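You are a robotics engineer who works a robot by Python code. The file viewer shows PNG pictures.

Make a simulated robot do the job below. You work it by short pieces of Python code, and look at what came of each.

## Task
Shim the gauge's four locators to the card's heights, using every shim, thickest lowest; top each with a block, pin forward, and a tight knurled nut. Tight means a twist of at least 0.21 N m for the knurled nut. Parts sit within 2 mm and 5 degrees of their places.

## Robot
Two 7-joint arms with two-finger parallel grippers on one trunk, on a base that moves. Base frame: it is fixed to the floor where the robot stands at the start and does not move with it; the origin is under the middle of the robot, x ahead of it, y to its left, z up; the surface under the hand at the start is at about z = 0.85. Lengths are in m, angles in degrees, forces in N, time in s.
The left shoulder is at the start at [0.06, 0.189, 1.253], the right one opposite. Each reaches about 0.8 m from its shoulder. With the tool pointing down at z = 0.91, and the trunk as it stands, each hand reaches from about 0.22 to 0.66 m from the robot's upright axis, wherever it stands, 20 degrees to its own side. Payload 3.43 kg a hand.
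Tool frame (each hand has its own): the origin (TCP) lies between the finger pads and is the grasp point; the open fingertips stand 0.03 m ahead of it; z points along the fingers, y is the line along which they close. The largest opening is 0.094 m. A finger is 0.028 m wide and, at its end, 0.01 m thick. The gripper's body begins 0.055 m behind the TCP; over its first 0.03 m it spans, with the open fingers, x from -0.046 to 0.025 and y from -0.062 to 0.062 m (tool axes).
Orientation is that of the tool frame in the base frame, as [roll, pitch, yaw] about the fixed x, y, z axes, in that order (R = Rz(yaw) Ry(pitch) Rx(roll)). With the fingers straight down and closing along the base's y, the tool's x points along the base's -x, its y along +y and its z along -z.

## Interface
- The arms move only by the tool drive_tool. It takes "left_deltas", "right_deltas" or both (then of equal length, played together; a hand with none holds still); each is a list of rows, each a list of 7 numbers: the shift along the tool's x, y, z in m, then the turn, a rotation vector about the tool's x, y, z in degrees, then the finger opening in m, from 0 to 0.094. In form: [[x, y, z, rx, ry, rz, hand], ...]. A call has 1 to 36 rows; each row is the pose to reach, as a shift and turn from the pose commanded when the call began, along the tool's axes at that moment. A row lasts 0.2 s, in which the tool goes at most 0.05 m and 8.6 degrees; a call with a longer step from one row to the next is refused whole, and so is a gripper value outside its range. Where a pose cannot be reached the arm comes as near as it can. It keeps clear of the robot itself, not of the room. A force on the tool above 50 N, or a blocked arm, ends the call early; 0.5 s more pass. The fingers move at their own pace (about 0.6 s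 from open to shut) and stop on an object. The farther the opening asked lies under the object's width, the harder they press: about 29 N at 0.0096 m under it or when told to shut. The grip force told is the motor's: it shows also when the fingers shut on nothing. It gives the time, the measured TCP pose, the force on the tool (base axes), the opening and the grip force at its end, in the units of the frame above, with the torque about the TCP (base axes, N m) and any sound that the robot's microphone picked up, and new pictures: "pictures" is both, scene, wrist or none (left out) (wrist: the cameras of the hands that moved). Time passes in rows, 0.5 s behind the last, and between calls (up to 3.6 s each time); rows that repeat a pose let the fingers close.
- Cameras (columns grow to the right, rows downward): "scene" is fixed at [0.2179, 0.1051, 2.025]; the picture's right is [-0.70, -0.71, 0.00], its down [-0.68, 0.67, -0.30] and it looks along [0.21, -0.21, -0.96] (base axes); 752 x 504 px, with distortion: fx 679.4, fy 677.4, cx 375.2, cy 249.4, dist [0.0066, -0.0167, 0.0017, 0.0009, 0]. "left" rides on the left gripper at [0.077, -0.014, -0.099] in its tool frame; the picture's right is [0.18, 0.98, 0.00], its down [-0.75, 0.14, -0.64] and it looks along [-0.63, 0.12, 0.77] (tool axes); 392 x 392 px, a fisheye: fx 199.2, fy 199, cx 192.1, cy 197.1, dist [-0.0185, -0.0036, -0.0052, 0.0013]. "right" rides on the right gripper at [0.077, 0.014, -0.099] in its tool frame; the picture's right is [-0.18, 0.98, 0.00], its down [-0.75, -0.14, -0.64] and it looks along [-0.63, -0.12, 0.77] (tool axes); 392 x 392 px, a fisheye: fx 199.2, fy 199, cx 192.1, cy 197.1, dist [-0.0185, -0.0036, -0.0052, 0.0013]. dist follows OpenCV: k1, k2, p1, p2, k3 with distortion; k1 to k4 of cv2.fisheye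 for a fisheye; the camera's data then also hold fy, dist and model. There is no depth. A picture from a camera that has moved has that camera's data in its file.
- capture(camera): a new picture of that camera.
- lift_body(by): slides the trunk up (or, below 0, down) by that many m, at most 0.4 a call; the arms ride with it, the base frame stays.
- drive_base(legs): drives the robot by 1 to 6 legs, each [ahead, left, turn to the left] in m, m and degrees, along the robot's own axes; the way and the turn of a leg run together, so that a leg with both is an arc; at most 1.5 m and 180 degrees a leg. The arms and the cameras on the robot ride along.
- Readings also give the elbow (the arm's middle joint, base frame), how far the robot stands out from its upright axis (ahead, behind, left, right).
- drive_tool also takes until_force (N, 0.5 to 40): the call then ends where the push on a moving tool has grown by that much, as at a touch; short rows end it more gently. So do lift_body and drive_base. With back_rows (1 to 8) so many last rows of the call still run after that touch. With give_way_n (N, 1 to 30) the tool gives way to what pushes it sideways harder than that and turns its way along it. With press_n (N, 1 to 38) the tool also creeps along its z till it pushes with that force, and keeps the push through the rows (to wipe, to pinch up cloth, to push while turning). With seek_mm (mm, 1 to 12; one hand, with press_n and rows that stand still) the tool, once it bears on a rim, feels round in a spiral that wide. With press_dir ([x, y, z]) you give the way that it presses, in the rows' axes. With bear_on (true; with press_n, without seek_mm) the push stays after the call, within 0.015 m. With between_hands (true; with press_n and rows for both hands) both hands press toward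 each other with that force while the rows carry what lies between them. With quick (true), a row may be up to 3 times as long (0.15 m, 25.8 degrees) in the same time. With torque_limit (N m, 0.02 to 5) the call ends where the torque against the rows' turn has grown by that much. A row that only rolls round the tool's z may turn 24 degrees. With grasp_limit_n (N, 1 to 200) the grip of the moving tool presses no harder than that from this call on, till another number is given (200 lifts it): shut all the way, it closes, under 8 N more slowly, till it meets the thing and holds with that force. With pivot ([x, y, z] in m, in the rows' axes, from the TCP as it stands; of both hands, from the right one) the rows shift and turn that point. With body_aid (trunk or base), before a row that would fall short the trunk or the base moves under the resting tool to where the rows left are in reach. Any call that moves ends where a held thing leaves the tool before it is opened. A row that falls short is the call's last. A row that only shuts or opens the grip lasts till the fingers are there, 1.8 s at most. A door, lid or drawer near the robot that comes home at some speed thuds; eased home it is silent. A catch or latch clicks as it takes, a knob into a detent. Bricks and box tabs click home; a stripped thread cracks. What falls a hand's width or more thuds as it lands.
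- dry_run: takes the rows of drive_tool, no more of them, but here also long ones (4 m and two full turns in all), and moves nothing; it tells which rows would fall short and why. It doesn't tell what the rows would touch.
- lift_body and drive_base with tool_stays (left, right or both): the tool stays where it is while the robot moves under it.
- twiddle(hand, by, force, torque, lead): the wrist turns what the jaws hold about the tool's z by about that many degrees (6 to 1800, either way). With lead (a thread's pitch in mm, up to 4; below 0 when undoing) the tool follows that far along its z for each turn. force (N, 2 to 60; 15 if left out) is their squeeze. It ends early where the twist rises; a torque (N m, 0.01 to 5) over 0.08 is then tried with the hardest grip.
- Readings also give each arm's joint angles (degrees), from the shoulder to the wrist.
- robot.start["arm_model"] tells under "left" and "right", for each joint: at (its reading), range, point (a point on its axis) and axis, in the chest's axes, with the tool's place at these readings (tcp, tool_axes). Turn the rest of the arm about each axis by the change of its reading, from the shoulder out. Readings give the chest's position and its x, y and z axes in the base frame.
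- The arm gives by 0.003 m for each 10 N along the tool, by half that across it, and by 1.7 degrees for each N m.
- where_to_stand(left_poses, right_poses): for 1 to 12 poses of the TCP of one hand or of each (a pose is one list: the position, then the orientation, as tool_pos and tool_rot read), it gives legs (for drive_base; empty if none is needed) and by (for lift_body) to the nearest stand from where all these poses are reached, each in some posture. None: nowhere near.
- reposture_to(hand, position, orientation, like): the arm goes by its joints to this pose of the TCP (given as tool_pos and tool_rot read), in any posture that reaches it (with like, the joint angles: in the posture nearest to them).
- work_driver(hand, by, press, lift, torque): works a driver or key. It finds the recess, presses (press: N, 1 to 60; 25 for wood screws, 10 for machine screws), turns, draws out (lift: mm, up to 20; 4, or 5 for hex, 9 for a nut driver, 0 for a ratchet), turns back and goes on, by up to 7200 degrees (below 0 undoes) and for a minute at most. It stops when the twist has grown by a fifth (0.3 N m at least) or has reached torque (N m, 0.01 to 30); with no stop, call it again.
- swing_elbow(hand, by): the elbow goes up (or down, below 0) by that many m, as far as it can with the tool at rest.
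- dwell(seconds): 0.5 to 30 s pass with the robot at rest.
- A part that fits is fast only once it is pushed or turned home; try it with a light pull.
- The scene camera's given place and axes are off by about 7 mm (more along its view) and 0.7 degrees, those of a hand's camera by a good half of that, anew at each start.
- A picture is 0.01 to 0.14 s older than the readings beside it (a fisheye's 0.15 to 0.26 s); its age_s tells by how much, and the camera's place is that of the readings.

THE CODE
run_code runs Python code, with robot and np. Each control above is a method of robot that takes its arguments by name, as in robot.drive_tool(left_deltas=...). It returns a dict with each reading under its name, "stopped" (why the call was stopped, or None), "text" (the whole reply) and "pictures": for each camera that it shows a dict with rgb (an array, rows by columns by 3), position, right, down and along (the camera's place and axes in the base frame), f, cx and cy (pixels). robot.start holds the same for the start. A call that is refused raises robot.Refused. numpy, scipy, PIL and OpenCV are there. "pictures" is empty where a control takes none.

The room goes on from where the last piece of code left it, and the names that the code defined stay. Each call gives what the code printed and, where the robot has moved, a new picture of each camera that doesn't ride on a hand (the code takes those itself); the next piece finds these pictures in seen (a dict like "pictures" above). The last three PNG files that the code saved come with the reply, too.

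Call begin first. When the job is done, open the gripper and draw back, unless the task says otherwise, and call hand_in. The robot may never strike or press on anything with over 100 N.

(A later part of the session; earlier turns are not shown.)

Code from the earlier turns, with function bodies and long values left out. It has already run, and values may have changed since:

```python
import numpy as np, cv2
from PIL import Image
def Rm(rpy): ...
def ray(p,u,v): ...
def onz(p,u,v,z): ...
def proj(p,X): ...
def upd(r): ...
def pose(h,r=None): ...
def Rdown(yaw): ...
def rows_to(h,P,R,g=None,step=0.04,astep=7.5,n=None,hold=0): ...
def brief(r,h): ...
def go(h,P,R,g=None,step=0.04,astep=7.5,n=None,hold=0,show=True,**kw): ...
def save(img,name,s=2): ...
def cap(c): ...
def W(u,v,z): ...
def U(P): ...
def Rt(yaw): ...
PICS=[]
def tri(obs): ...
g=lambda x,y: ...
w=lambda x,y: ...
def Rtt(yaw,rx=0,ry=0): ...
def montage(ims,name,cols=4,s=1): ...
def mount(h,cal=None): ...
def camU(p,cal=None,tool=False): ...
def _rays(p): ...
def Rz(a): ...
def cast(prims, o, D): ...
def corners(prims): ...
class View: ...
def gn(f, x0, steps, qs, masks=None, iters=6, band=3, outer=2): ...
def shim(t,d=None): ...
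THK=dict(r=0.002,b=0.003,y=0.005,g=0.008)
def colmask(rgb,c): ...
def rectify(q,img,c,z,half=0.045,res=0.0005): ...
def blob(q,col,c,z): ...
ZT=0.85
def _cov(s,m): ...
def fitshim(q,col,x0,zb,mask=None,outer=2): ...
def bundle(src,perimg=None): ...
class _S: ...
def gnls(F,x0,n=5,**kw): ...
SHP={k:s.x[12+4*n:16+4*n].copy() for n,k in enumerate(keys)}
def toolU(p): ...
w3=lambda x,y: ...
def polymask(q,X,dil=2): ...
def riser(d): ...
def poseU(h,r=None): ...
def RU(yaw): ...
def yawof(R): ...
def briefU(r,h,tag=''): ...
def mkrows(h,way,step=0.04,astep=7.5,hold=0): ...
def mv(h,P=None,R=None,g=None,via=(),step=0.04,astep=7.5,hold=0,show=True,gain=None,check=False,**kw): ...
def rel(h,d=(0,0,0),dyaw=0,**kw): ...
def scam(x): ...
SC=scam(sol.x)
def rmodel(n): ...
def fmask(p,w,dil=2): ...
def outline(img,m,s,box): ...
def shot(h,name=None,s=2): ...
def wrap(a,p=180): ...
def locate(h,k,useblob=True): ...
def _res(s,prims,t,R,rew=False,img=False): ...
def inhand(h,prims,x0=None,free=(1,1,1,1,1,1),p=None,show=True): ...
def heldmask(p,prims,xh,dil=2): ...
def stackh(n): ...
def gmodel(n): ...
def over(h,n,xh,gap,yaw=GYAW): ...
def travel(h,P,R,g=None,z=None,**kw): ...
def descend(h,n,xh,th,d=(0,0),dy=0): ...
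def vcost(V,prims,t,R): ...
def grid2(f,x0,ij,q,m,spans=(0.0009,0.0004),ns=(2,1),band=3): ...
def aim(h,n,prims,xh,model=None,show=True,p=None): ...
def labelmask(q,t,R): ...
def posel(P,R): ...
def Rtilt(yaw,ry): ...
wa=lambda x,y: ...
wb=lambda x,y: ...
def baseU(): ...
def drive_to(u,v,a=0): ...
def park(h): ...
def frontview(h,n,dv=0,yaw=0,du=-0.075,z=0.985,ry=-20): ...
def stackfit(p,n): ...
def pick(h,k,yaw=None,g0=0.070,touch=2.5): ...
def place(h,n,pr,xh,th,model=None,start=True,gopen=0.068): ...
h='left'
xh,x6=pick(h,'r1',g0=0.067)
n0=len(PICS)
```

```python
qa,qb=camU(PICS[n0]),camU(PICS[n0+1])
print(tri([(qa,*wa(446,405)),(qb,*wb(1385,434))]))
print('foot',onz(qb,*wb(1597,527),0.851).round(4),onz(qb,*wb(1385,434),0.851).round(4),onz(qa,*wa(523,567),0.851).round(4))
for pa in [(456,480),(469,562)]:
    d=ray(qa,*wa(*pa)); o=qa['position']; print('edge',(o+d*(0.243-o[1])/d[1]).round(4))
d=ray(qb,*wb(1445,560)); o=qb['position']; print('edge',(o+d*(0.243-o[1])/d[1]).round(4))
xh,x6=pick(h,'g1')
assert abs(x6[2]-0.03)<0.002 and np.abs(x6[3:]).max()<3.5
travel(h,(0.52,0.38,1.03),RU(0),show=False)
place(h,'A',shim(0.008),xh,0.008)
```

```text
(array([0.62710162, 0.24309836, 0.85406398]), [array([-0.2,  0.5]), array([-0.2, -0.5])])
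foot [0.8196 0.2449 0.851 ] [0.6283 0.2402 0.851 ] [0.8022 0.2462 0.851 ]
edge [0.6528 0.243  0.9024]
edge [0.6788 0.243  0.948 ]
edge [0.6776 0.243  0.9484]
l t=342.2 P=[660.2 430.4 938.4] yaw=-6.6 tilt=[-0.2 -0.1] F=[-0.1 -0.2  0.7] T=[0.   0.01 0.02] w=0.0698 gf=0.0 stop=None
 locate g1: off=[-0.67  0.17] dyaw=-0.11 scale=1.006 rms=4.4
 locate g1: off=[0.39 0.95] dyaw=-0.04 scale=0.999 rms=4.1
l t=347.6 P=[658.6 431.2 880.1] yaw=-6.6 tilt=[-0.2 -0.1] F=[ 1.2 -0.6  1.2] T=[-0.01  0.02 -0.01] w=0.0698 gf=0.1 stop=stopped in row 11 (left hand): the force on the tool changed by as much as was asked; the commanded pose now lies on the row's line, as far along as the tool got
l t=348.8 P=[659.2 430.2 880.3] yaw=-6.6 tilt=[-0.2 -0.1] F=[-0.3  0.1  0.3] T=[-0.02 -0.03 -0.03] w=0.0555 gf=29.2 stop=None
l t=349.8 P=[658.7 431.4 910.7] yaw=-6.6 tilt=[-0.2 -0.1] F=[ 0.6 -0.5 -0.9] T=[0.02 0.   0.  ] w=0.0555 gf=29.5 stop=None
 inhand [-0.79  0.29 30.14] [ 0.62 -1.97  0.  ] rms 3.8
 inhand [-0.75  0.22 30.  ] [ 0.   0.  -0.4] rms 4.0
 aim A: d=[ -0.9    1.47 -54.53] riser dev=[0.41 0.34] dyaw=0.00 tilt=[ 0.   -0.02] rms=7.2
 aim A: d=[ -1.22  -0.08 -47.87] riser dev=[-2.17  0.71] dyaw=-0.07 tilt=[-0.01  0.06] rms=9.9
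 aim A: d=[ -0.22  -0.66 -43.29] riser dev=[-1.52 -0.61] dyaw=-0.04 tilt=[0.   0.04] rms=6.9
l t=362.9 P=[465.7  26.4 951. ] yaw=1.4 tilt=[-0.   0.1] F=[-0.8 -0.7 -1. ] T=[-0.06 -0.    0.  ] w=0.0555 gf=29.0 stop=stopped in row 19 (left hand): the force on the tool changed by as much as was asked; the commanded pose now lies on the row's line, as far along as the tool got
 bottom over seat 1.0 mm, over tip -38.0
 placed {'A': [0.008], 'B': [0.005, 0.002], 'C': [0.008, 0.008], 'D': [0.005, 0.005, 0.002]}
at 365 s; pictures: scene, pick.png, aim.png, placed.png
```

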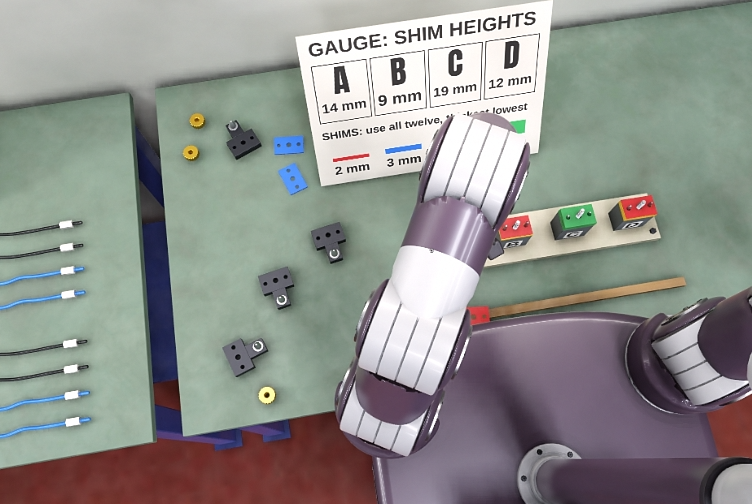

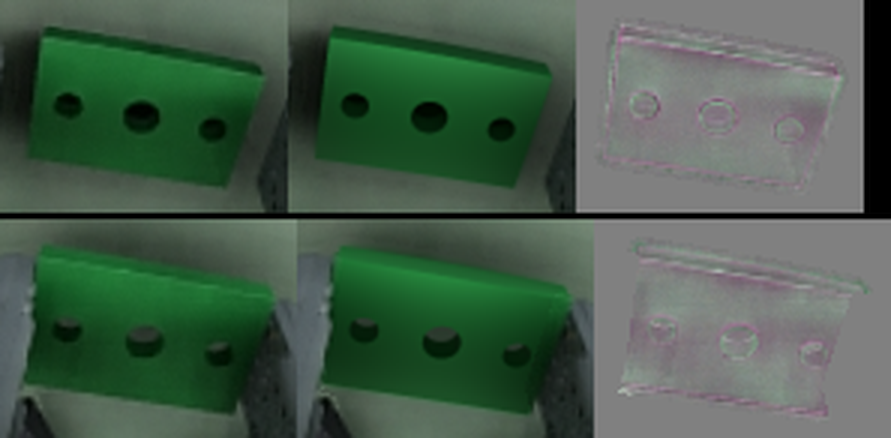

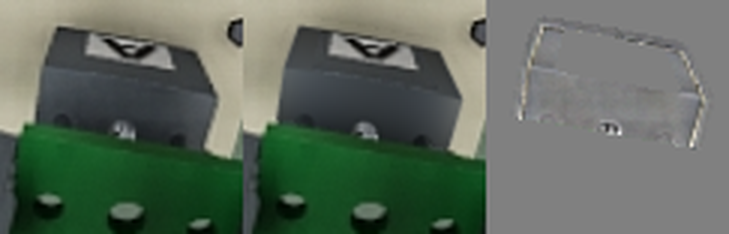

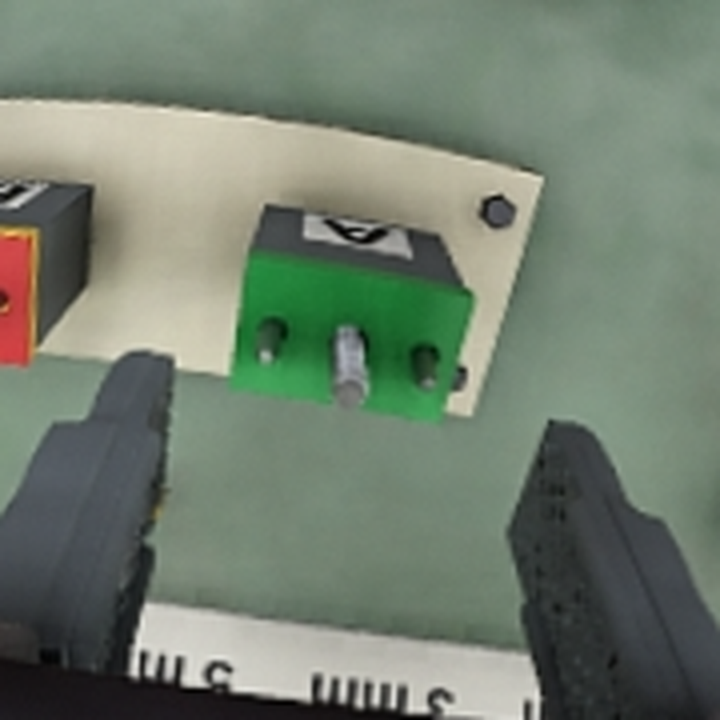

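```python
def handpts():
    P=[]
    for x in np.linspace(-0.046,0.025,4):
        for y in np.linspace(-0.062,0.062,7):
            for z in np.linspace(-0.055,-0.125,6): P.append([x,y,z])
    for a in np.radians(np.arange(0,360,20)):
        for z in np.linspace(-0.125,-0.25,8): P.append([0.05*np.cos(a),0.05*np.sin(a),z])
    for x in (0.06,0.11):
        for y in (-0.035,0.035):
            for z in (-0.085,-0.125): P.append([x,y,z])
    return np.array(P)
HP=handpts()
CARD=np.array([[0.627+0.55*(z-0.854)+(0.243-v)*0.021,v,z] for z in np.linspace(0.85,1.125,90) for v in np.r_[np.linspace(-0.18,0.23,60),0.24,0.244]])
from scipy.spatial import cKDTree
CT=cKDTree(CARD)
def cardgap(P,R): return CT.query(HP@R.T+np.array(P))[0].min()
for k,yaw,off in [('b2',-70.4,0),('b2',-70.4,0.004),('b1',-94.5,0.014)]:
    R=RU(yaw); print(k,off,[round(cardgap(np.array([*SHP[k][:2],z])+R[:,0]*off,R),3) for z in (0.88,0.91,0.94,0.98,1.03)])
travel(h,(0.50,0.36,1.03),RU(-70),show=False)
travel(h,(0.62,0.36,1.0),RU(-94.5),hold=2,g=0.066,z=1.0)
S=cap('scene'); t,R=poseU(h)
uv=proj(SC,HP@R.T+t); c=uv.mean(0).astype(int); x0,y0=c-70
I=np.array(Image.fromarray(S['rgb'][max(y0,0):y0+140,x0:x0+140]).resize((980,7*(y0+140-max(y0,0))),Image.LANCZOS))
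for u_,v_ in uv: cv2.circle(I,(int((u_-x0+.5)*7),int((v_-max(y0,0)+.5)*7)),2,(255,0,0),-1)
save(I,'a.png',1)
```

```text
b2 0 [np.float64(0.009), np.float64(0.014), np.float64(0.021), np.float64(0.028), np.float64(0.038)]
b2 0.004 [np.float64(0.013), np.float64(0.018), np.float64(0.024), np.float64(0.032), np.float64(0.042)]
b1 0.014 [np.float64(0.014), np.float64(0.016), np.float64(0.017), np.float64(0.015), np.float64(0.014)]
l t=369.2 P=[617.7 358.3 999.7] yaw=-94.0 tilt=[-0.3  0.2] F=[-0.2  0.2 -0.2] T=[-0.    0.02 -0.01] w=0.0666 gf=0.2 stop=None
at 369 s; pictures: scene, a.png
```

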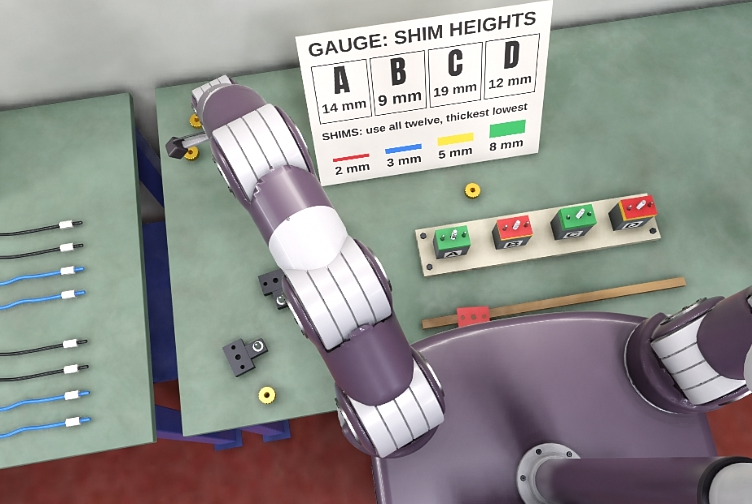

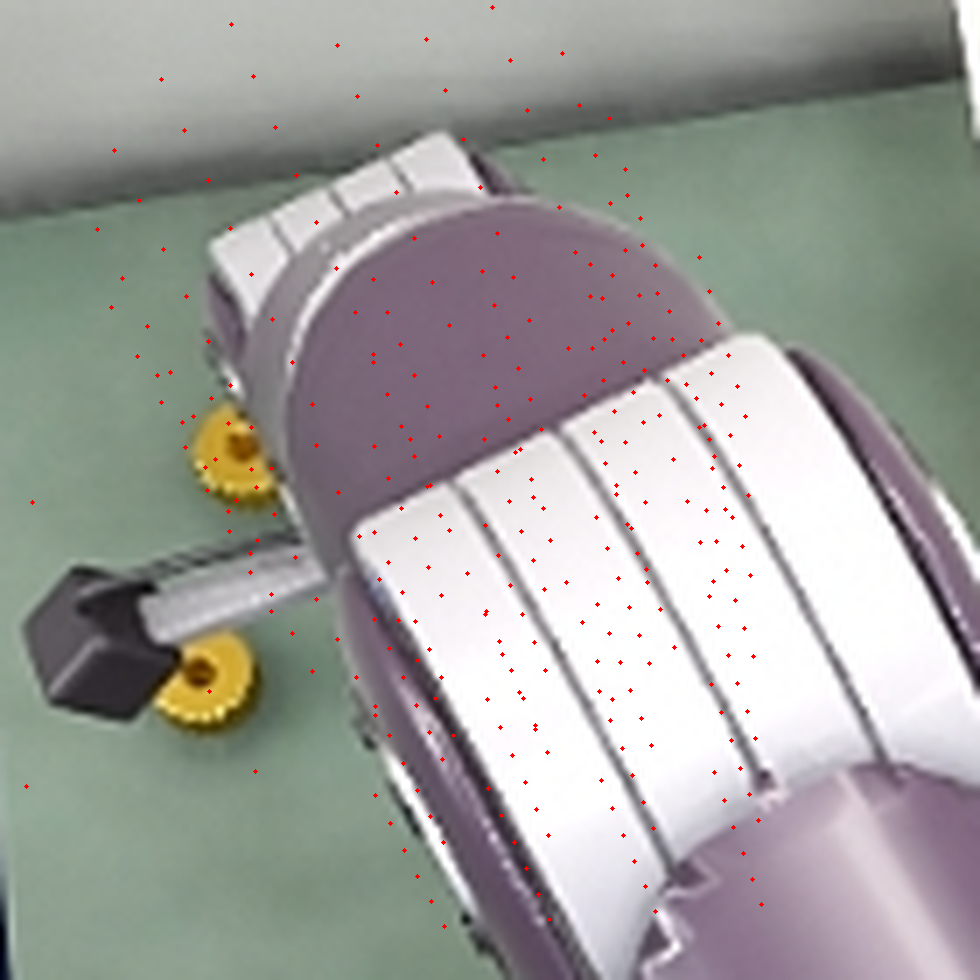

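```python
travel('right',(0.55,-0.33,1.03),RU(0),hold=2,g=0.066)
S=cap('scene'); t,R=poseU('right')
uv=proj(SC,HP@R.T+t); c=uv.mean(0).astype(int); x0,y0=c-60; x0=min(x0,752-120)
I=np.array(Image.fromarray(S['rgb'][y0:y0+120,x0:x0+120]).resize((960,960),Image.LANCZOS))
for i,(u_,v_) in enumerate(uv): cv2.circle(I,(int((u_-x0+.5)*8),int((v_-y0+.5)*8)),2,(255,0,0) if i<168 else (0,255,255),-1)
save(I,'a.png',1)
park('right');
```

```text
r t=371.2 P=[ 550.  -328.5 1029.9] yaw=-0.2 tilt=[-0.2  0. ] F=[ 0.4  0.  -0.4] T=[ 0.03  0.04 -0.01] w=0.0662 gf=0.1 stop=None
at 373 s; pictures: scene, a.png
```

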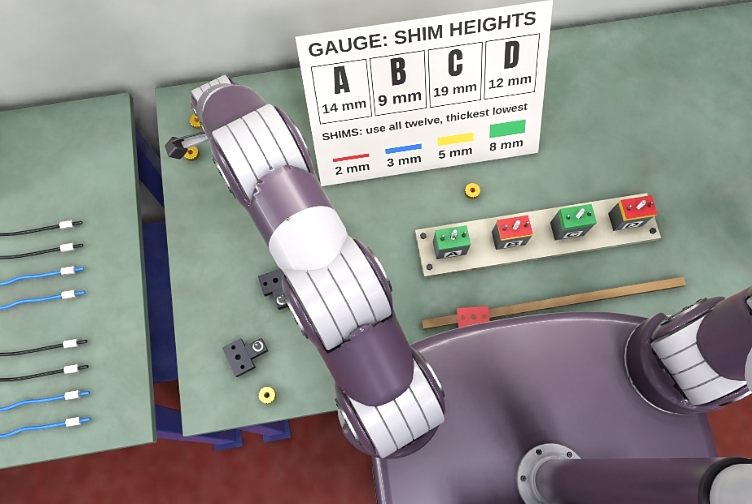

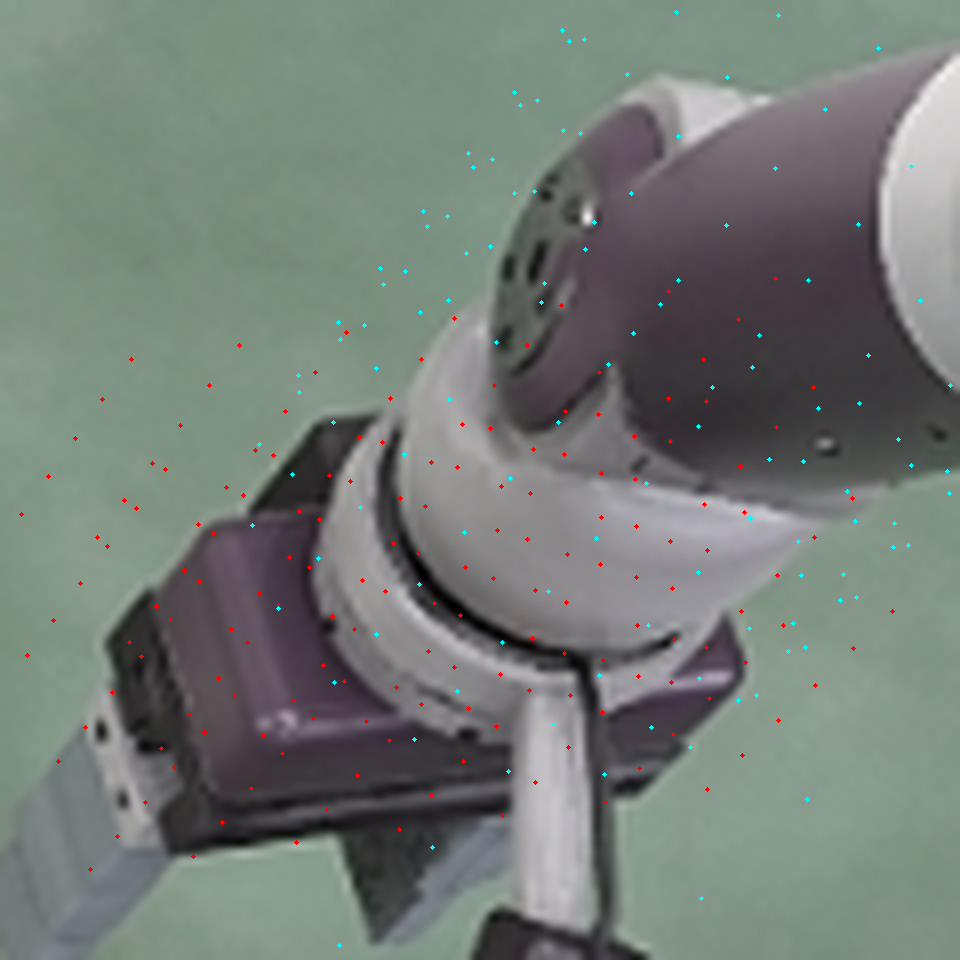

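```python
def pick(h,k,yaw=None,g0=0.070,touch=2.5,off=0.,z=None):
    c=SHP[k]; yaw=c[3] if yaw is None else yaw; o=RU(yaw)[:,0]*off
    travel(h,(c[0]+o[0],c[1]+o[1],0.94),RU(yaw),g=g0,hold=2,z=z)
    d,dy,im1=locate(h,k); d=d+o; assert np.linalg.norm(d[:2])<0.012 and abs(dy)<8
    zt=poseU(h)[0][2]
    r=rel(h,(d[0],d[1],0.888-zt),dy,step=0.005,hold=1,show=False,until_force=5); assert not r['stopped']
    d,dy,im2=locate(h,k,False); d=d+o; assert np.linalg.norm(d[:2])<0.0045
    r=rel(h,(d[0]*.8,d[1]*.8,-0.014),dy,step=0.001,until_force=touch)
    z=poseU(h)[0][2]; assert r['stopped'] and abs(z-0.880)<0.003,z
    if THK[k[0]]<0.004: r=rel(h,(0,0,-0.0004),show=False)
    r=mv(h,g=0.044,hold=3); assert 0.051<r[h+'_gripper_width']<0.057
    r=rel(h,(0,0,0.03),step=0.01,hold=1); assert 0.051<r[h+'_gripper_width']<0.057
    pr=shim(THK[k[0]]); x0=np.array([-off,0,0.0298,0,0,0])
    x6,im3,p=inhand(h,pr,x0); xh,im4,p=inhand(h,pr,x0,free=(1,1,0,0,0,1),p=p)
    montage([im2,im4],'pick.png',1,3); xh[5]*=0.3
    return xh,x6
h='left'
xh,x6=pick(h,'b2',off=0.003,g0=0.067,z=1.0)
assert abs(x6[2]-0.03)<0.0025 and np.abs(x6[3:]).max()<3.5
travel(h,(0.52,0.30,1.03),RU(-55),show=False)
place(h,'A',shim(0.003),xh,0.003)
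```

```text
l t=375.5 P=[649.1 296.3 940.7] yaw=-70.4 tilt=[-0.1 -0. ] F=[ 0.3 -0.4 -0.7] T=[-0.05 -0.02 -0.01] w=0.0666 gf=0.0 stop=None
 locate b2: off=[ 0.88 -2.01] dyaw=0.19 scale=1.007 rms=5.3
 locate b2: off=[ 0.06 -2.61] dyaw=0.07 scale=1.003 rms=6.0
l t=380.8 P=[648.4 298.5 878.9] yaw=-70.4 tilt=[-0.1 -0. ] F=[ 0.4 -0.1  0.3] T=[-0.04 -0.    0.05] w=0.0666 gf=0.1 stop=stopped in row 10 (left hand): the force on the tool changed by as much as was asked; the commanded pose now lies on the row's line, as far along as the tool got
l t=382.5 P=[648.  297.1 879.7] yaw=-69.9 tilt=[-0.2  0. ] F=[0.7 0.7 2.5] T=[0.05 0.01 0.  ] w=0.0545 gf=29.1 stop=None
l t=383.8 P=[648.4 297.8 910. ] yaw=-69.9 tilt=[-0.2 -0.1] F=[-0.6  0.5 -0.1] T=[-0.02  0.01  0.02] w=0.0545 gf=28.8 stop=None
 inhand [-2.96  0.17 29.81] [-0.77  0.92 -0.03] rms 6.7
 inhand [-2.97  0.18 29.8 ] [0.   0.   0.36] rms 6.4
 aim A: d=[ -0.64   0.76 -53.8 ] riser dev=[-0.75 -0.28] dyaw=-0.14 tilt=[-0.2   0.11] rms=11.6
 aim A: d=[ -0.44   0.63 -47.96] riser dev=[-1.08  0.83] dyaw=0.40 tilt=[0.25 0.14] rms=9.4
 aim A: d=[  0.17  -1.1  -42.08] riser dev=[0.06 0.32] dyaw=-0.10 tilt=[0.17 0.26] rms=8.1
l t=395.9 P=[460.8  26.1 958.7] yaw=1.2 tilt=[0.2 0.3] F=[ 0.   0.1 -0.3] T=[ 0.    0.   -0.03] w=0.0545 gf=29.1 stop=stopped in row 16 (left hand): the force on the tool changed by as much as was asked; the commanded pose now lies on the row's line, as far along as the tool got
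 bottom over seat 0.9 mm, over tip -30.1
 placed {'A': [0.008, 0.003], 'B': [0.005, 0.002], 'C': [0.008, 0.008], 'D': [0.005, 0.005, 0.002]}
at 398 s; pictures: scene, pick.png, aim.png, placed.png
```

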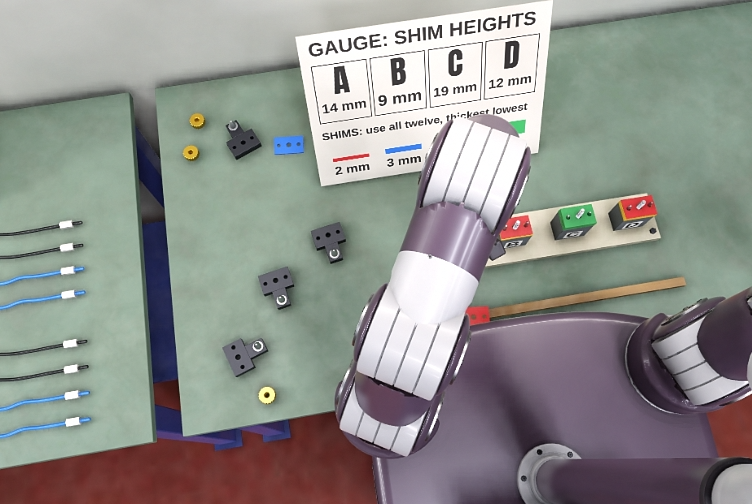

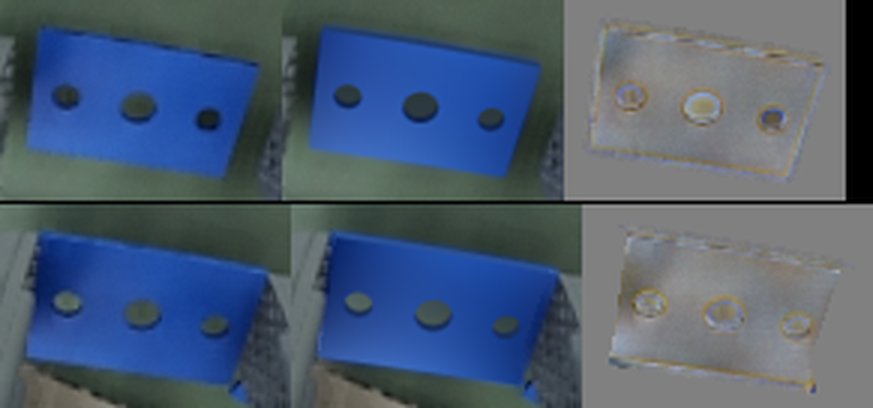

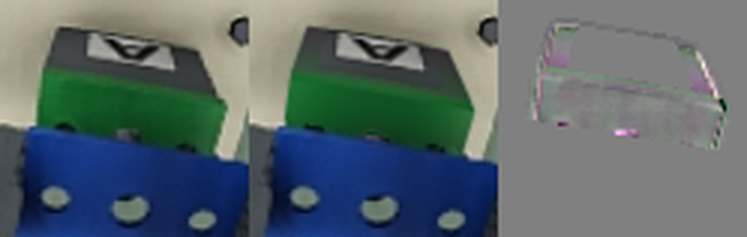

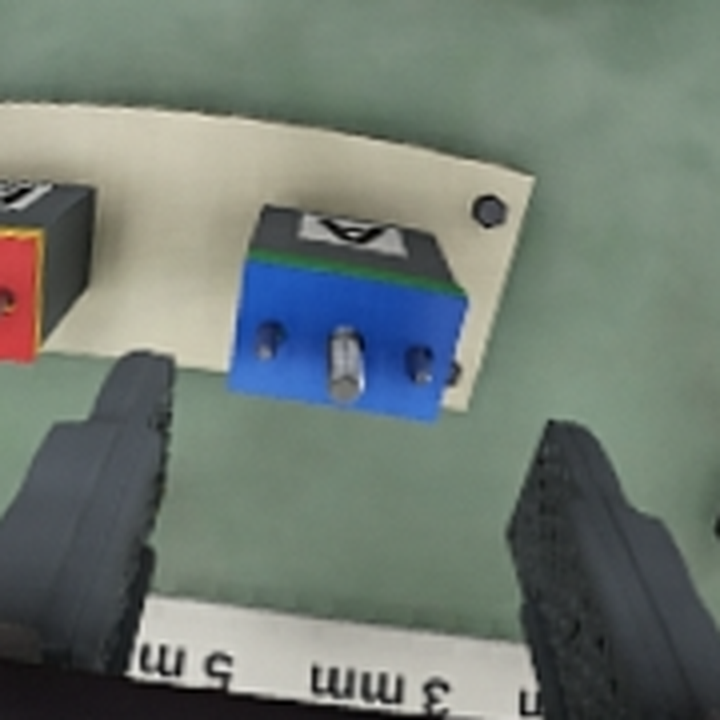

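```python
travel('left',(0.42,0.40,1.08),RU(20),show=False); park('left')
drive_to(0.03,0.0)
h='right'
travel(h,(0.40,-0.10,1.06),RU(-30),show=False)
xh,x6=pick(h,'b3')
assert abs(x6[2]-0.03)<0.0025 and np.abs(x6[3:]).max()<3.5
place(h,'C',shim(0.003),xh,0.003)
```

```text
base [ 0.036  0.003 -0.2  ] None [0.262, 0.245, 0.572, 0.534]
r t=409.2 P=[303.2 151.3 940.7] yaw=-45.6 tilt=[ 0.1 -0.1] F=[-0.2 -0.2 -0.8] T=[0.   0.   0.01] w=0.0703 gf=0.1 stop=None
 locate b3: off=[-0.8  -0.55] dyaw=-0.15 scale=0.999 rms=4.6
 locate b3: off=[ 1.25 -0.19] dyaw=-0.14 scale=1.009 rms=5.4
r t=415.1 P=[303.  149.5 880.7] yaw=-46.1 tilt=[ 0.2 -0.2] F=[ 0.7  0.  -0.1] T=[-0.01 -0.01  0.01] w=0.0703 gf=0.1 stop=stopped in row 11 (right hand): the force on the tool changed by as much as was asked; the commanded pose now lies on the row's line, as far along as the tool got
r t=416.6 P=[301.8 148.8 880.2] yaw=-46.1 tilt=[ 0.1 -0.1] F=[-0.7  0.7  1.6] T=[ 0.04  0.07 -0.01] w=0.0548 gf=29.1 stop=None
r t=417.6 P=[301.8 148.6 910.7] yaw=-46.1 tilt=[ 0.2 -0.1] F=[-0.3  0.  -1.1] T=[-0.02 -0.02  0.  ] w=0.0548 gf=28.8 stop=None
 inhand [-0.67  0.34 29.84] [0.58 0.33 0.64] rms 6.9
 inhand [-0.72  0.34 29.8 ] [0.   0.   0.37] rms 6.9
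 aim C: d=[ -0.42   0.36 -56.93] riser dev=[-0.66 -0.36] dyaw=0.15 tilt=[ 0.12 -0.24] rms=8.8
 aim C: d=[ -0.46   0.48 -53.33] riser dev=[-0.85 -0.78] dyaw=0.08 tilt=[ 0.04 -0.2 ] rms=8.9
 aim C: d=[  0.93  -0.41 -46.79] riser dev=[-0.72 -1.3 ] dyaw=-0.34 tilt=[0.05 0.28] rms=6.1
r t=427.3 P=[ 468.8 -194.4  966.9] yaw=0.9 tilt=[0.1 0.2] F=[ 0.8  0.7 -0.2] T=[-0.01 -0.02  0.03] w=0.0548 gf=29.4 stop=stopped in row 13 (right hand): the force on the tool changed by as much as was asked; the commanded pose now lies on the row's line, as far along as the tool got
 bottom over seat 1.1 mm, over tip -26.9
 placed {'A': [0.008, 0.003], 'B': [0.005, 0.002], 'C': [0.008, 0.008, 0.003], 'D': [0.005, 0.005, 0.002]}
at 429 s; pictures: scene, pick.png, aim.png, placed.png
```

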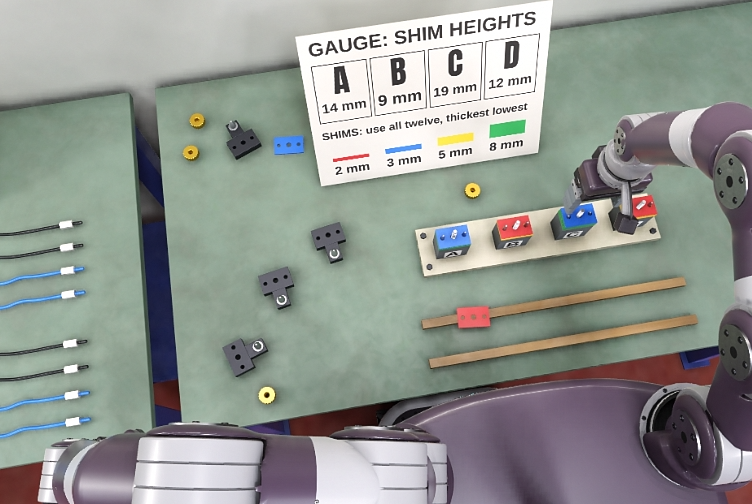

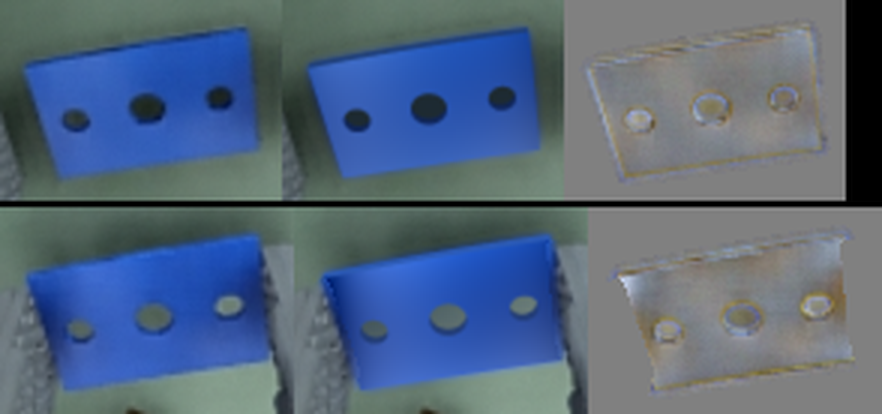

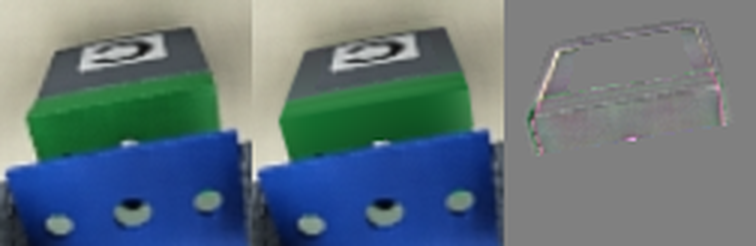

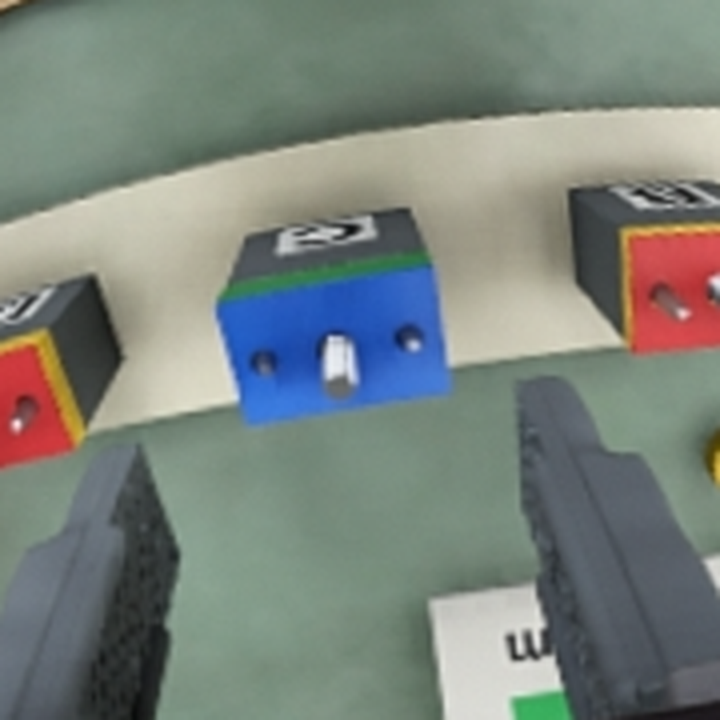

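```python
def pick(h,k,yaw=None,g0=0.070,touch=2.5,off=0.,z=None,zb=ZT):
    c=SHP[k]; yaw=c[3] if yaw is None else yaw; o=RU(yaw)[:,0]*off
    travel(h,(c[0]+o[0],c[1]+o[1],zb+0.09),RU(yaw),g=g0,hold=2,z=z)
    d,dy,im1=locate(h,k); d=d+o; assert np.linalg.norm(d[:2])<0.012 and abs(dy)<8
    zt=poseU(h)[0][2]
    r=rel(h,(d[0],d[1],zb+0.038-zt),dy,step=0.005,hold=1,show=False,until_force=5); assert not r['stopped']
    d,dy,im2=locate(h,k,False); d=d+o; assert np.linalg.norm(d[:2])<0.0045
    r=rel(h,(d[0]*.8,d[1]*.8,-0.014),dy,step=0.001,until_force=touch)
    z=poseU(h)[0][2]; assert r['stopped'] and abs(z-zb-0.03)<0.003,z
    if THK[k[0]]<0.004: r=rel(h,(0,0,-0.0004),show=False)
    r=mv(h,g=0.044,hold=3); assert 0.051<r[h+'_gripper_width']<0.057
    r=rel(h,(0,0,0.03),step=0.01,hold=1); assert 0.051<r[h+'_gripper_width']<0.057
    pr=shim(THK[k[0]]); x0=np.array([-off,0,0.0298,0,0,0])
    x6,im3,p=inhand(h,pr,x0); xh,im4,p=inhand(h,pr,x0,free=(1,1,0,0,0,1),p=p)
    montage([im2,im4],'pick.png',1,3); xh[5]*=0.3
    return xh,x6
SHP['r3'][2]=0.864
xh,x6=pick(h,'r3',zb=0.862)
```

```text
r t=431.8 P=[333.    7.1 951.5] yaw=-4.6 tilt=[-0.1  0. ] F=[0.1 1.6 0.3] T=[-0.01 -0.01  0.  ] w=0.07 gf=0.0 stop=None
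 locate r3: off=[0.32 0.61] dyaw=-0.48 scale=0.993 rms=6.0
 locate r3: off=[-2.01  0.11] dyaw=0.18 scale=0.981 rms=5.3
r t=437.1 P=[334.1   8.2 891.6] yaw=-5.1 tilt=[-0.1 -0.2] F=[ 0.5 -0.  -0.7] T=[-0.01  0.01 -0.01] w=0.07 gf=0.0 stop=stopped in row 12 (right hand): the force on the tool changed by as much as was asked; the commanded pose now lies on the row's line, as far along as the tool got
r t=438.6 P=[333.8   8.5 891.3] yaw=-5.1 tilt=[-0.1 -0.2] F=[0.2 1.  1.4] T=[0.08 0.03 0.  ] w=0.0551 gf=29.1 stop=None
r t=439.7 P=[333.5   6.8 922.5] yaw=-5.1 tilt=[-0.1 -0.2] F=[-0.1  0.2  0.6] T=[-0.03 -0.02  0.  ] w=0.0551 gf=28.8 stop=None
 inhand [1.000e-02 3.200e-01 2.928e+01] [ 0.31 -1.17 -0.16] rms 7.7
 inhand [-0.32  0.29 29.8 ] [ 0.    0.   -0.32] rms 7.9
at 440 s; pictures: scene, pick.png
```

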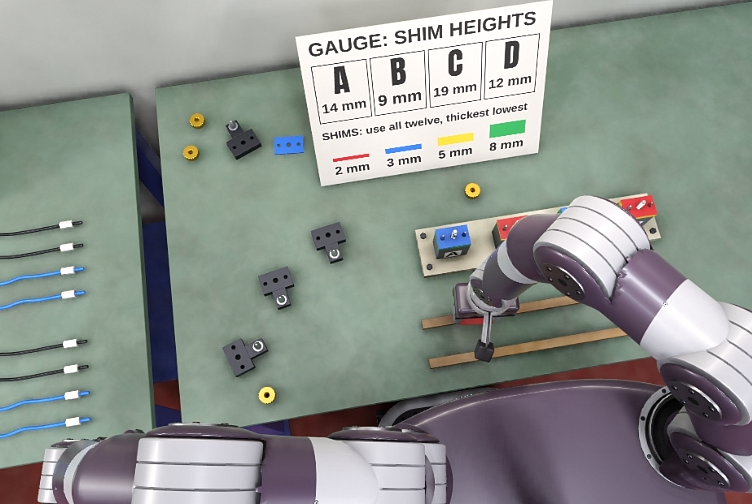

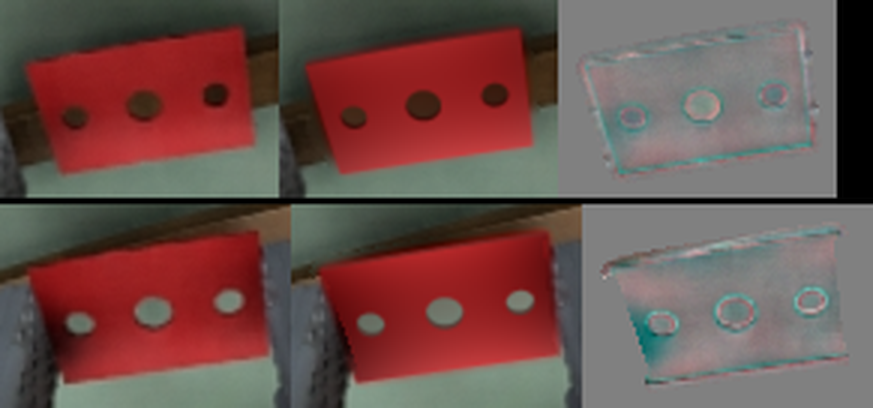

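```python
ok=place(h,'B',shim(0.002),xh,0.002)
if ok:
    park('right'); h='left'; n0=len(PICS)
    for P,yaw in [((0.44,0.345,0.96),0),((0.44,0.345,0.96),-70),((0.44,0.345,0.96),70),((0.42,0.35,0.96),-140)]:
        travel(h,P,RU(yaw),g=0.094,hold=2,show=False,z=0.96); shot(h)
    montage([p['rgb'][40:240,100:300] for p in PICS[n0:]],'m.png',2,4)
```

```text
aim B: d=[  0.51   0.9  -48.92] riser dev=[-0.69 -0.14] dyaw=0.18 tilt=[-0.02  0.05] rms=7.7
 aim B: d=[ -1.25   0.39 -42.76] riser dev=[-1.3   0.37] dyaw=0.14 tilt=[-0.11  0.04] rms=7.9
 aim B: d=[-5.500e-01 -2.000e-02 -3.803e+01] riser dev=[-0.37  0.21] dyaw=0.12 tilt=[-0.09  0.06] rms=8.1
r t=448.4 P=[466.5 -83.4 956.8] yaw=1.5 tilt=[ 0.1 -0.1] F=[ 1.2 -1.2 -0.7] T=[-0.03 -0.03 -0.01] w=0.0551 gf=29.2 stop=stopped in row 13 (right hand): the force on the tool changed by as much as was asked; the commanded pose now lies on the row's line, as far along as the tool got
 bottom over seat -0.0 mm, over tip -27.0
 placed {'A': [0.008, 0.003], 'B': [0.005, 0.002, 0.002], 'C': [0.008, 0.008, 0.003], 'D': [0.005, 0.005, 0.002]}
Traceback (most recent call last):
  File "code50", line 6, in <module>
    travel(h,P,RU(yaw),g=0.094,hold=2,show=False,z=0.96); shot(h)
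    ~~~~~~^^^^^^^^^^^^^^^^^^^^^^^^^^^^^^^^^^^^^^^^^^^^^^
  File "code27", line 12, in travel
    return mv(h,P,R,g,via=via,check=True,step=0.045,astep=8.2,**kw)
  File "code19", line 31, in mv
    if 'every row is in reach' not in t: raise RuntimeError(t)
                                         ^^^^^^^^^^^^^^^^^^^^^
RuntimeError: left hand would fall short: row 23, 24, 25, 26, 27, 28 (row 23: joint 7 at its end (1 is at the shoulder); short by 0.001 m and 40.0 degrees; another posture of the arm reaches the last pose; with body_aid the robot looks for a place from which the rows are in reach)
at 463 s; pictures: scene, aim.png, placed.png
```

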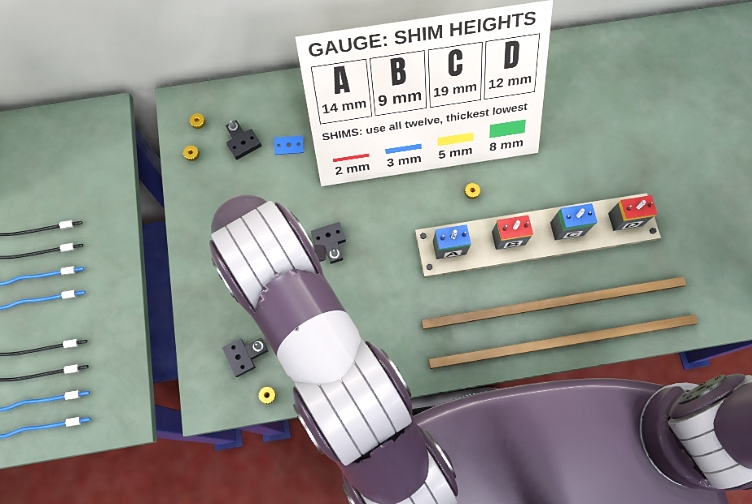

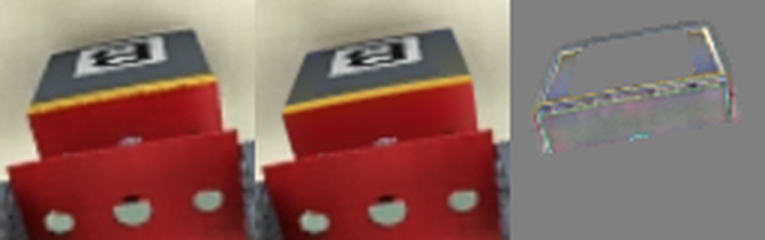

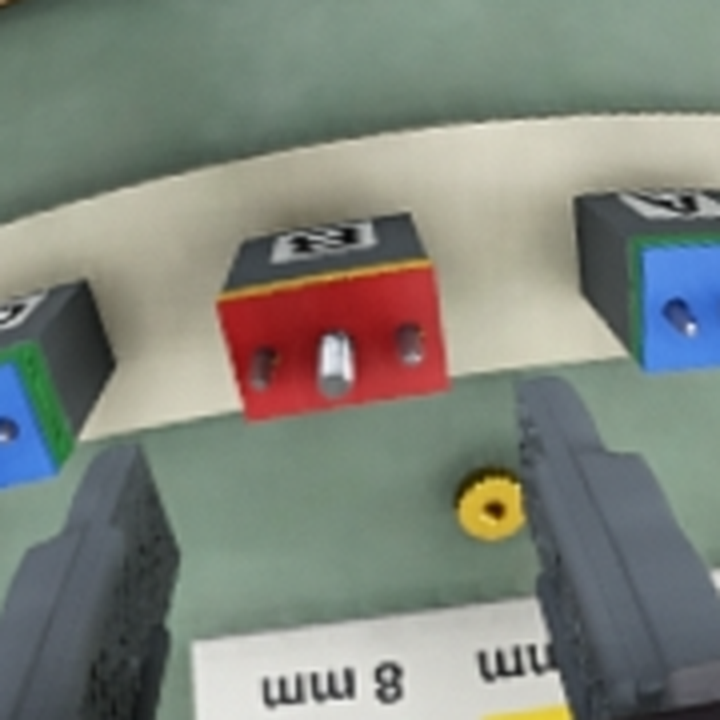

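```python
KID=list(range(n0,n0+3))
montage([PICS[i]['rgb'][40:240,100:300] for i in KID],'m.png',3,3)
travel(h,(0.42,0.33,1.04),RU(-20),show=False)
drive_to(0.15,0.14)
R=RU(-94.5); c=SHP['b1']; o=R[:,0]*0.014
print(robot.where_to_stand(left_poses=[posel((c[0]+o[0],c[1]+o[1],z),R) for z in (0.875,0.95)])['text'])
```

```text
base [ 0.146  0.141 -0.1  ] None [0.439, 0.254, 0.394, 0.532]
legs: [[-0.075, 0.075, 0.0], [0.0, 0.0, -60.0]]
by: -0.1
at 469 s; pictures: scene, m.png
```

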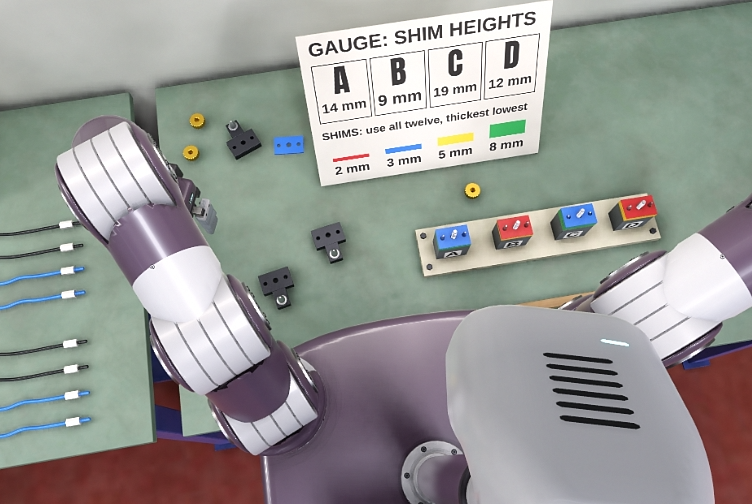

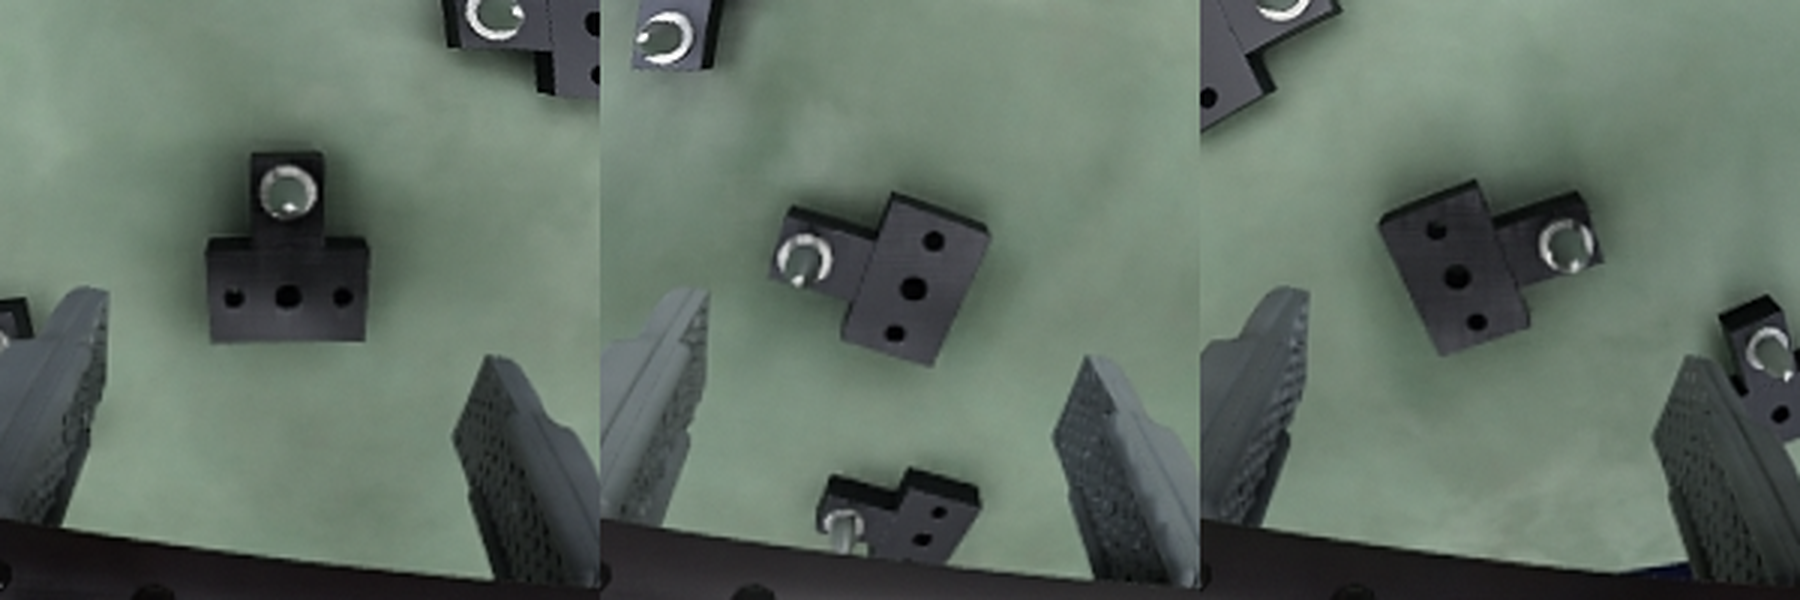

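```python
rows=mkrows(h,[((0.68,0.36,1.0),R,0.05),((c[0]+o[0],c[1]+o[1]+0.01,0.96),R,0.05),((c[0]+o[0],c[1]+o[1],0.875),R,0.05)])
t=robot.dry_run(left_deltas=rows)['text']; print(t)
if 'every row' in t:
    mv(h,(c[0]+o[0],c[1]+o[1]+0.012,0.965),R,g=0.05,via=[((0.66,0.37,1.0),R)],hold=2)
    p=shot(h); save(p['rgb'][:280],'a.png',3)
```

```text
every row is in reach
l t=472.0 P=[721.9 317.1 965.2] yaw=-94.4 tilt=[0.1 0.1] F=[-0.3 -0.3  0.6] T=[ 0.02 -0.02 -0.01] w=0.0499 gf=0.1 stop=None
at 472 s; pictures: scene, a.png
```

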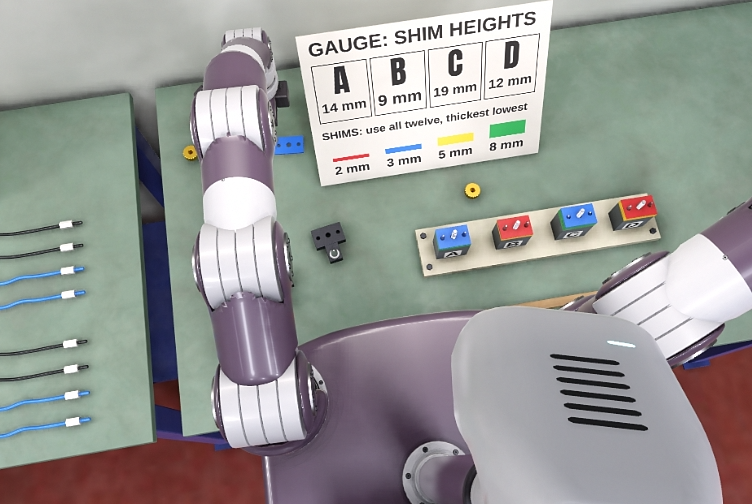

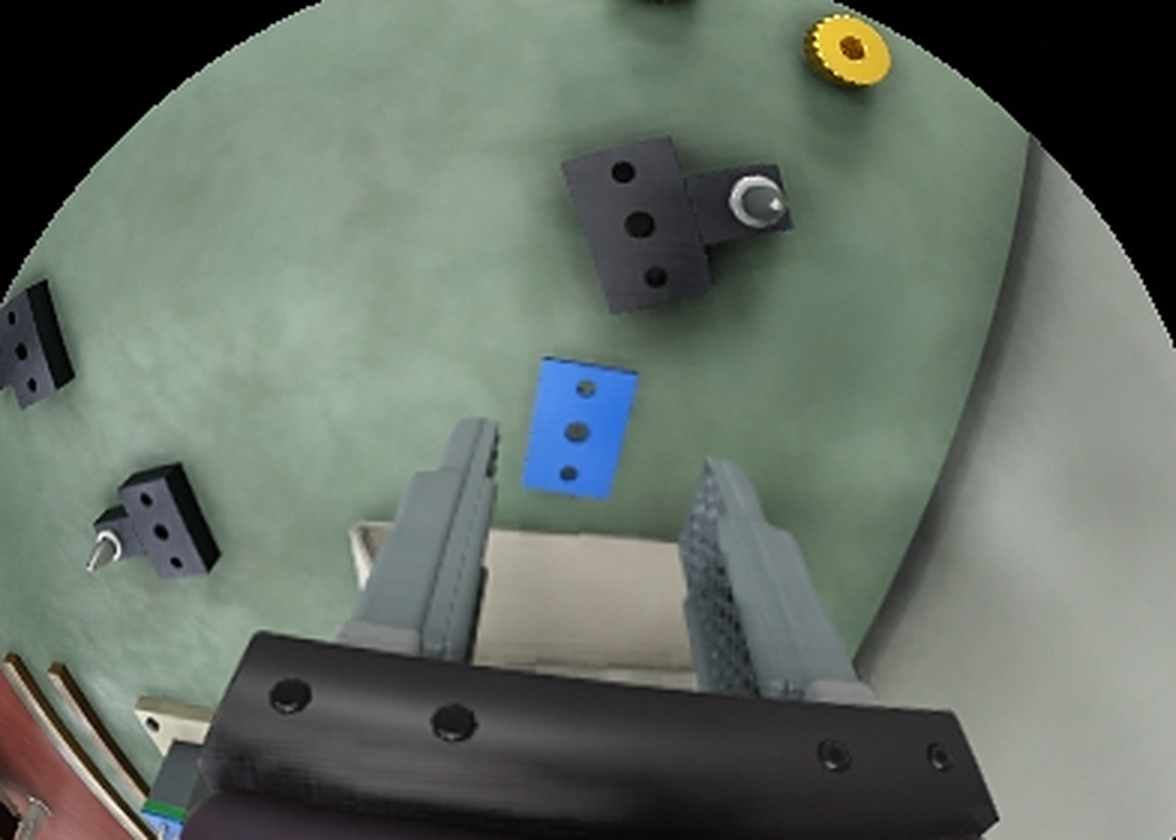

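```python
k='b1'
d,dy,im=locate(h,k); dy=wrap(dy,90); d=d+o
zt=poseU(h)[0][2]
r=rel(h,(d[0],d[1],0.888-zt),dy,step=0.005,hold=1,until_force=4); assert not r['stopped']
d,dy,im=locate(h,k,False); dy=wrap(dy,90); d=d+o; assert np.linalg.norm(d[:2])<0.0045
r=rel(h,(d[0]*.8,d[1]*.8,-0.014),dy,step=0.001,until_force=2.5); assert r['stopped'] and abs(poseU(h)[0][2]-0.88)<0.003
rel(h,(0,0,-0.0004),show=False)
r=mv(h,g=0.024,hold=3); assert 0.031<r[h+'_gripper_width']<0.037
r=rel(h,(0,0.004,0.02),step=0.01,hold=1); p1=shot(h)
mv(h,(0.60,0.40,0.90),RU(-90),via=[((0.64,0.325,0.902),RU(-92))],step=0.025,hold=1,check=True)
r=rel(h,(0,0,-0.026),step=0.002,until_force=2.5); assert r['stopped']
mv(h,g=0.05,hold=1); rel(h,(0,0,0.06),step=0.02,hold=1)
SHP[k]=np.array([0.60,0.386,0.853,0.]); d,dy,im=locate(h,k); print(SHP[k])
montage([p1['rgb'][60:260,100:300],PICS[-1]['rgb'][60:260,100:300]],'m.png',2,3)
```

```text
locate b1: off=[ -1.81 -23.98] dyaw=89.73 scale=1.000 rms=5.7
l t=475.8 P=[720.6 308.5 888.1] yaw=-94.9 tilt=[0.  0.2] F=[ 0.4 -0.8  0.2] T=[-0.02  0.01 -0.02] w=0.0499 gf=0.1 stop=None
 locate b1: off=[ -0.93 -13.62] dyaw=-89.67 scale=1.007 rms=7.2
l t=478.5 P=[721.4 308.1 878.5] yaw=-94.5 tilt=[0.  0.4] F=[-1.1 -0.7 -1.3] T=[ 0.01 -0.02 -0.02] w=0.0499 gf=0.0 stop=stopped in row 11 (left hand): the force on the tool changed by as much as was asked; the commanded pose now lies on the row's line, as far along as the tool got
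l t=480.1 P=[722.4 309.9 880.5] yaw=-94.5 tilt=[-0.1  0.4] F=[ 0.  -1.1  3.3] T=[-0.    0.04  0.03] w=0.0356 gf=29.2 stop=None
l t=481.3 P=[720.8 313.1 898.5] yaw=-94.5 tilt=[-0.1  0.4] F=[ 0.1  0.3 -0.3] T=[ 0.03 -0.01  0.03] w=0.0356 gf=28.8 stop=None
l t=483.4 P=[600.4 399.5 900.4] yaw=-90.4 tilt=[0.  0.1] F=[-0.5 -0.7 -1.4] T=[0.02 0.02 0.01] w=0.0356 gf=29.3 stop=None
l t=486.4 P=[598.7 399.6 880.9] yaw=-90.4 tilt=[0.  0.1] F=[ 0.3 -0.5 -0.4] T=[ 0.02 -0.02  0.01] w=0.0356 gf=28.9 stop=stopped in row 12 (left hand): the force on the tool changed by as much as was asked; the commanded pose now lies on the row's line, as far along as the tool got
l t=487.1 P=[598.7 400.2 881.2] yaw=-89.9 tilt=[0.3 0.1] F=[-0.  -0.5  0. ] T=[-0.    0.02  0.  ] w=0.0496 gf=0.0 stop=None
l t=488.2 P=[599.8 401.3 941.8] yaw=-89.9 tilt=[0.3 0.1] F=[-0.4  0.2 -0.1] T=[ 0.    0.01 -0.05] w=0.0496 gf=0.1 stop=None
 locate b1: off=[ -0.78 -15.83] dyaw=89.12 scale=1.011 rms=5.1
[ 0.59833159  0.38501804  0.853      -0.73920713]
at 488 s; pictures: scene, m.png
```

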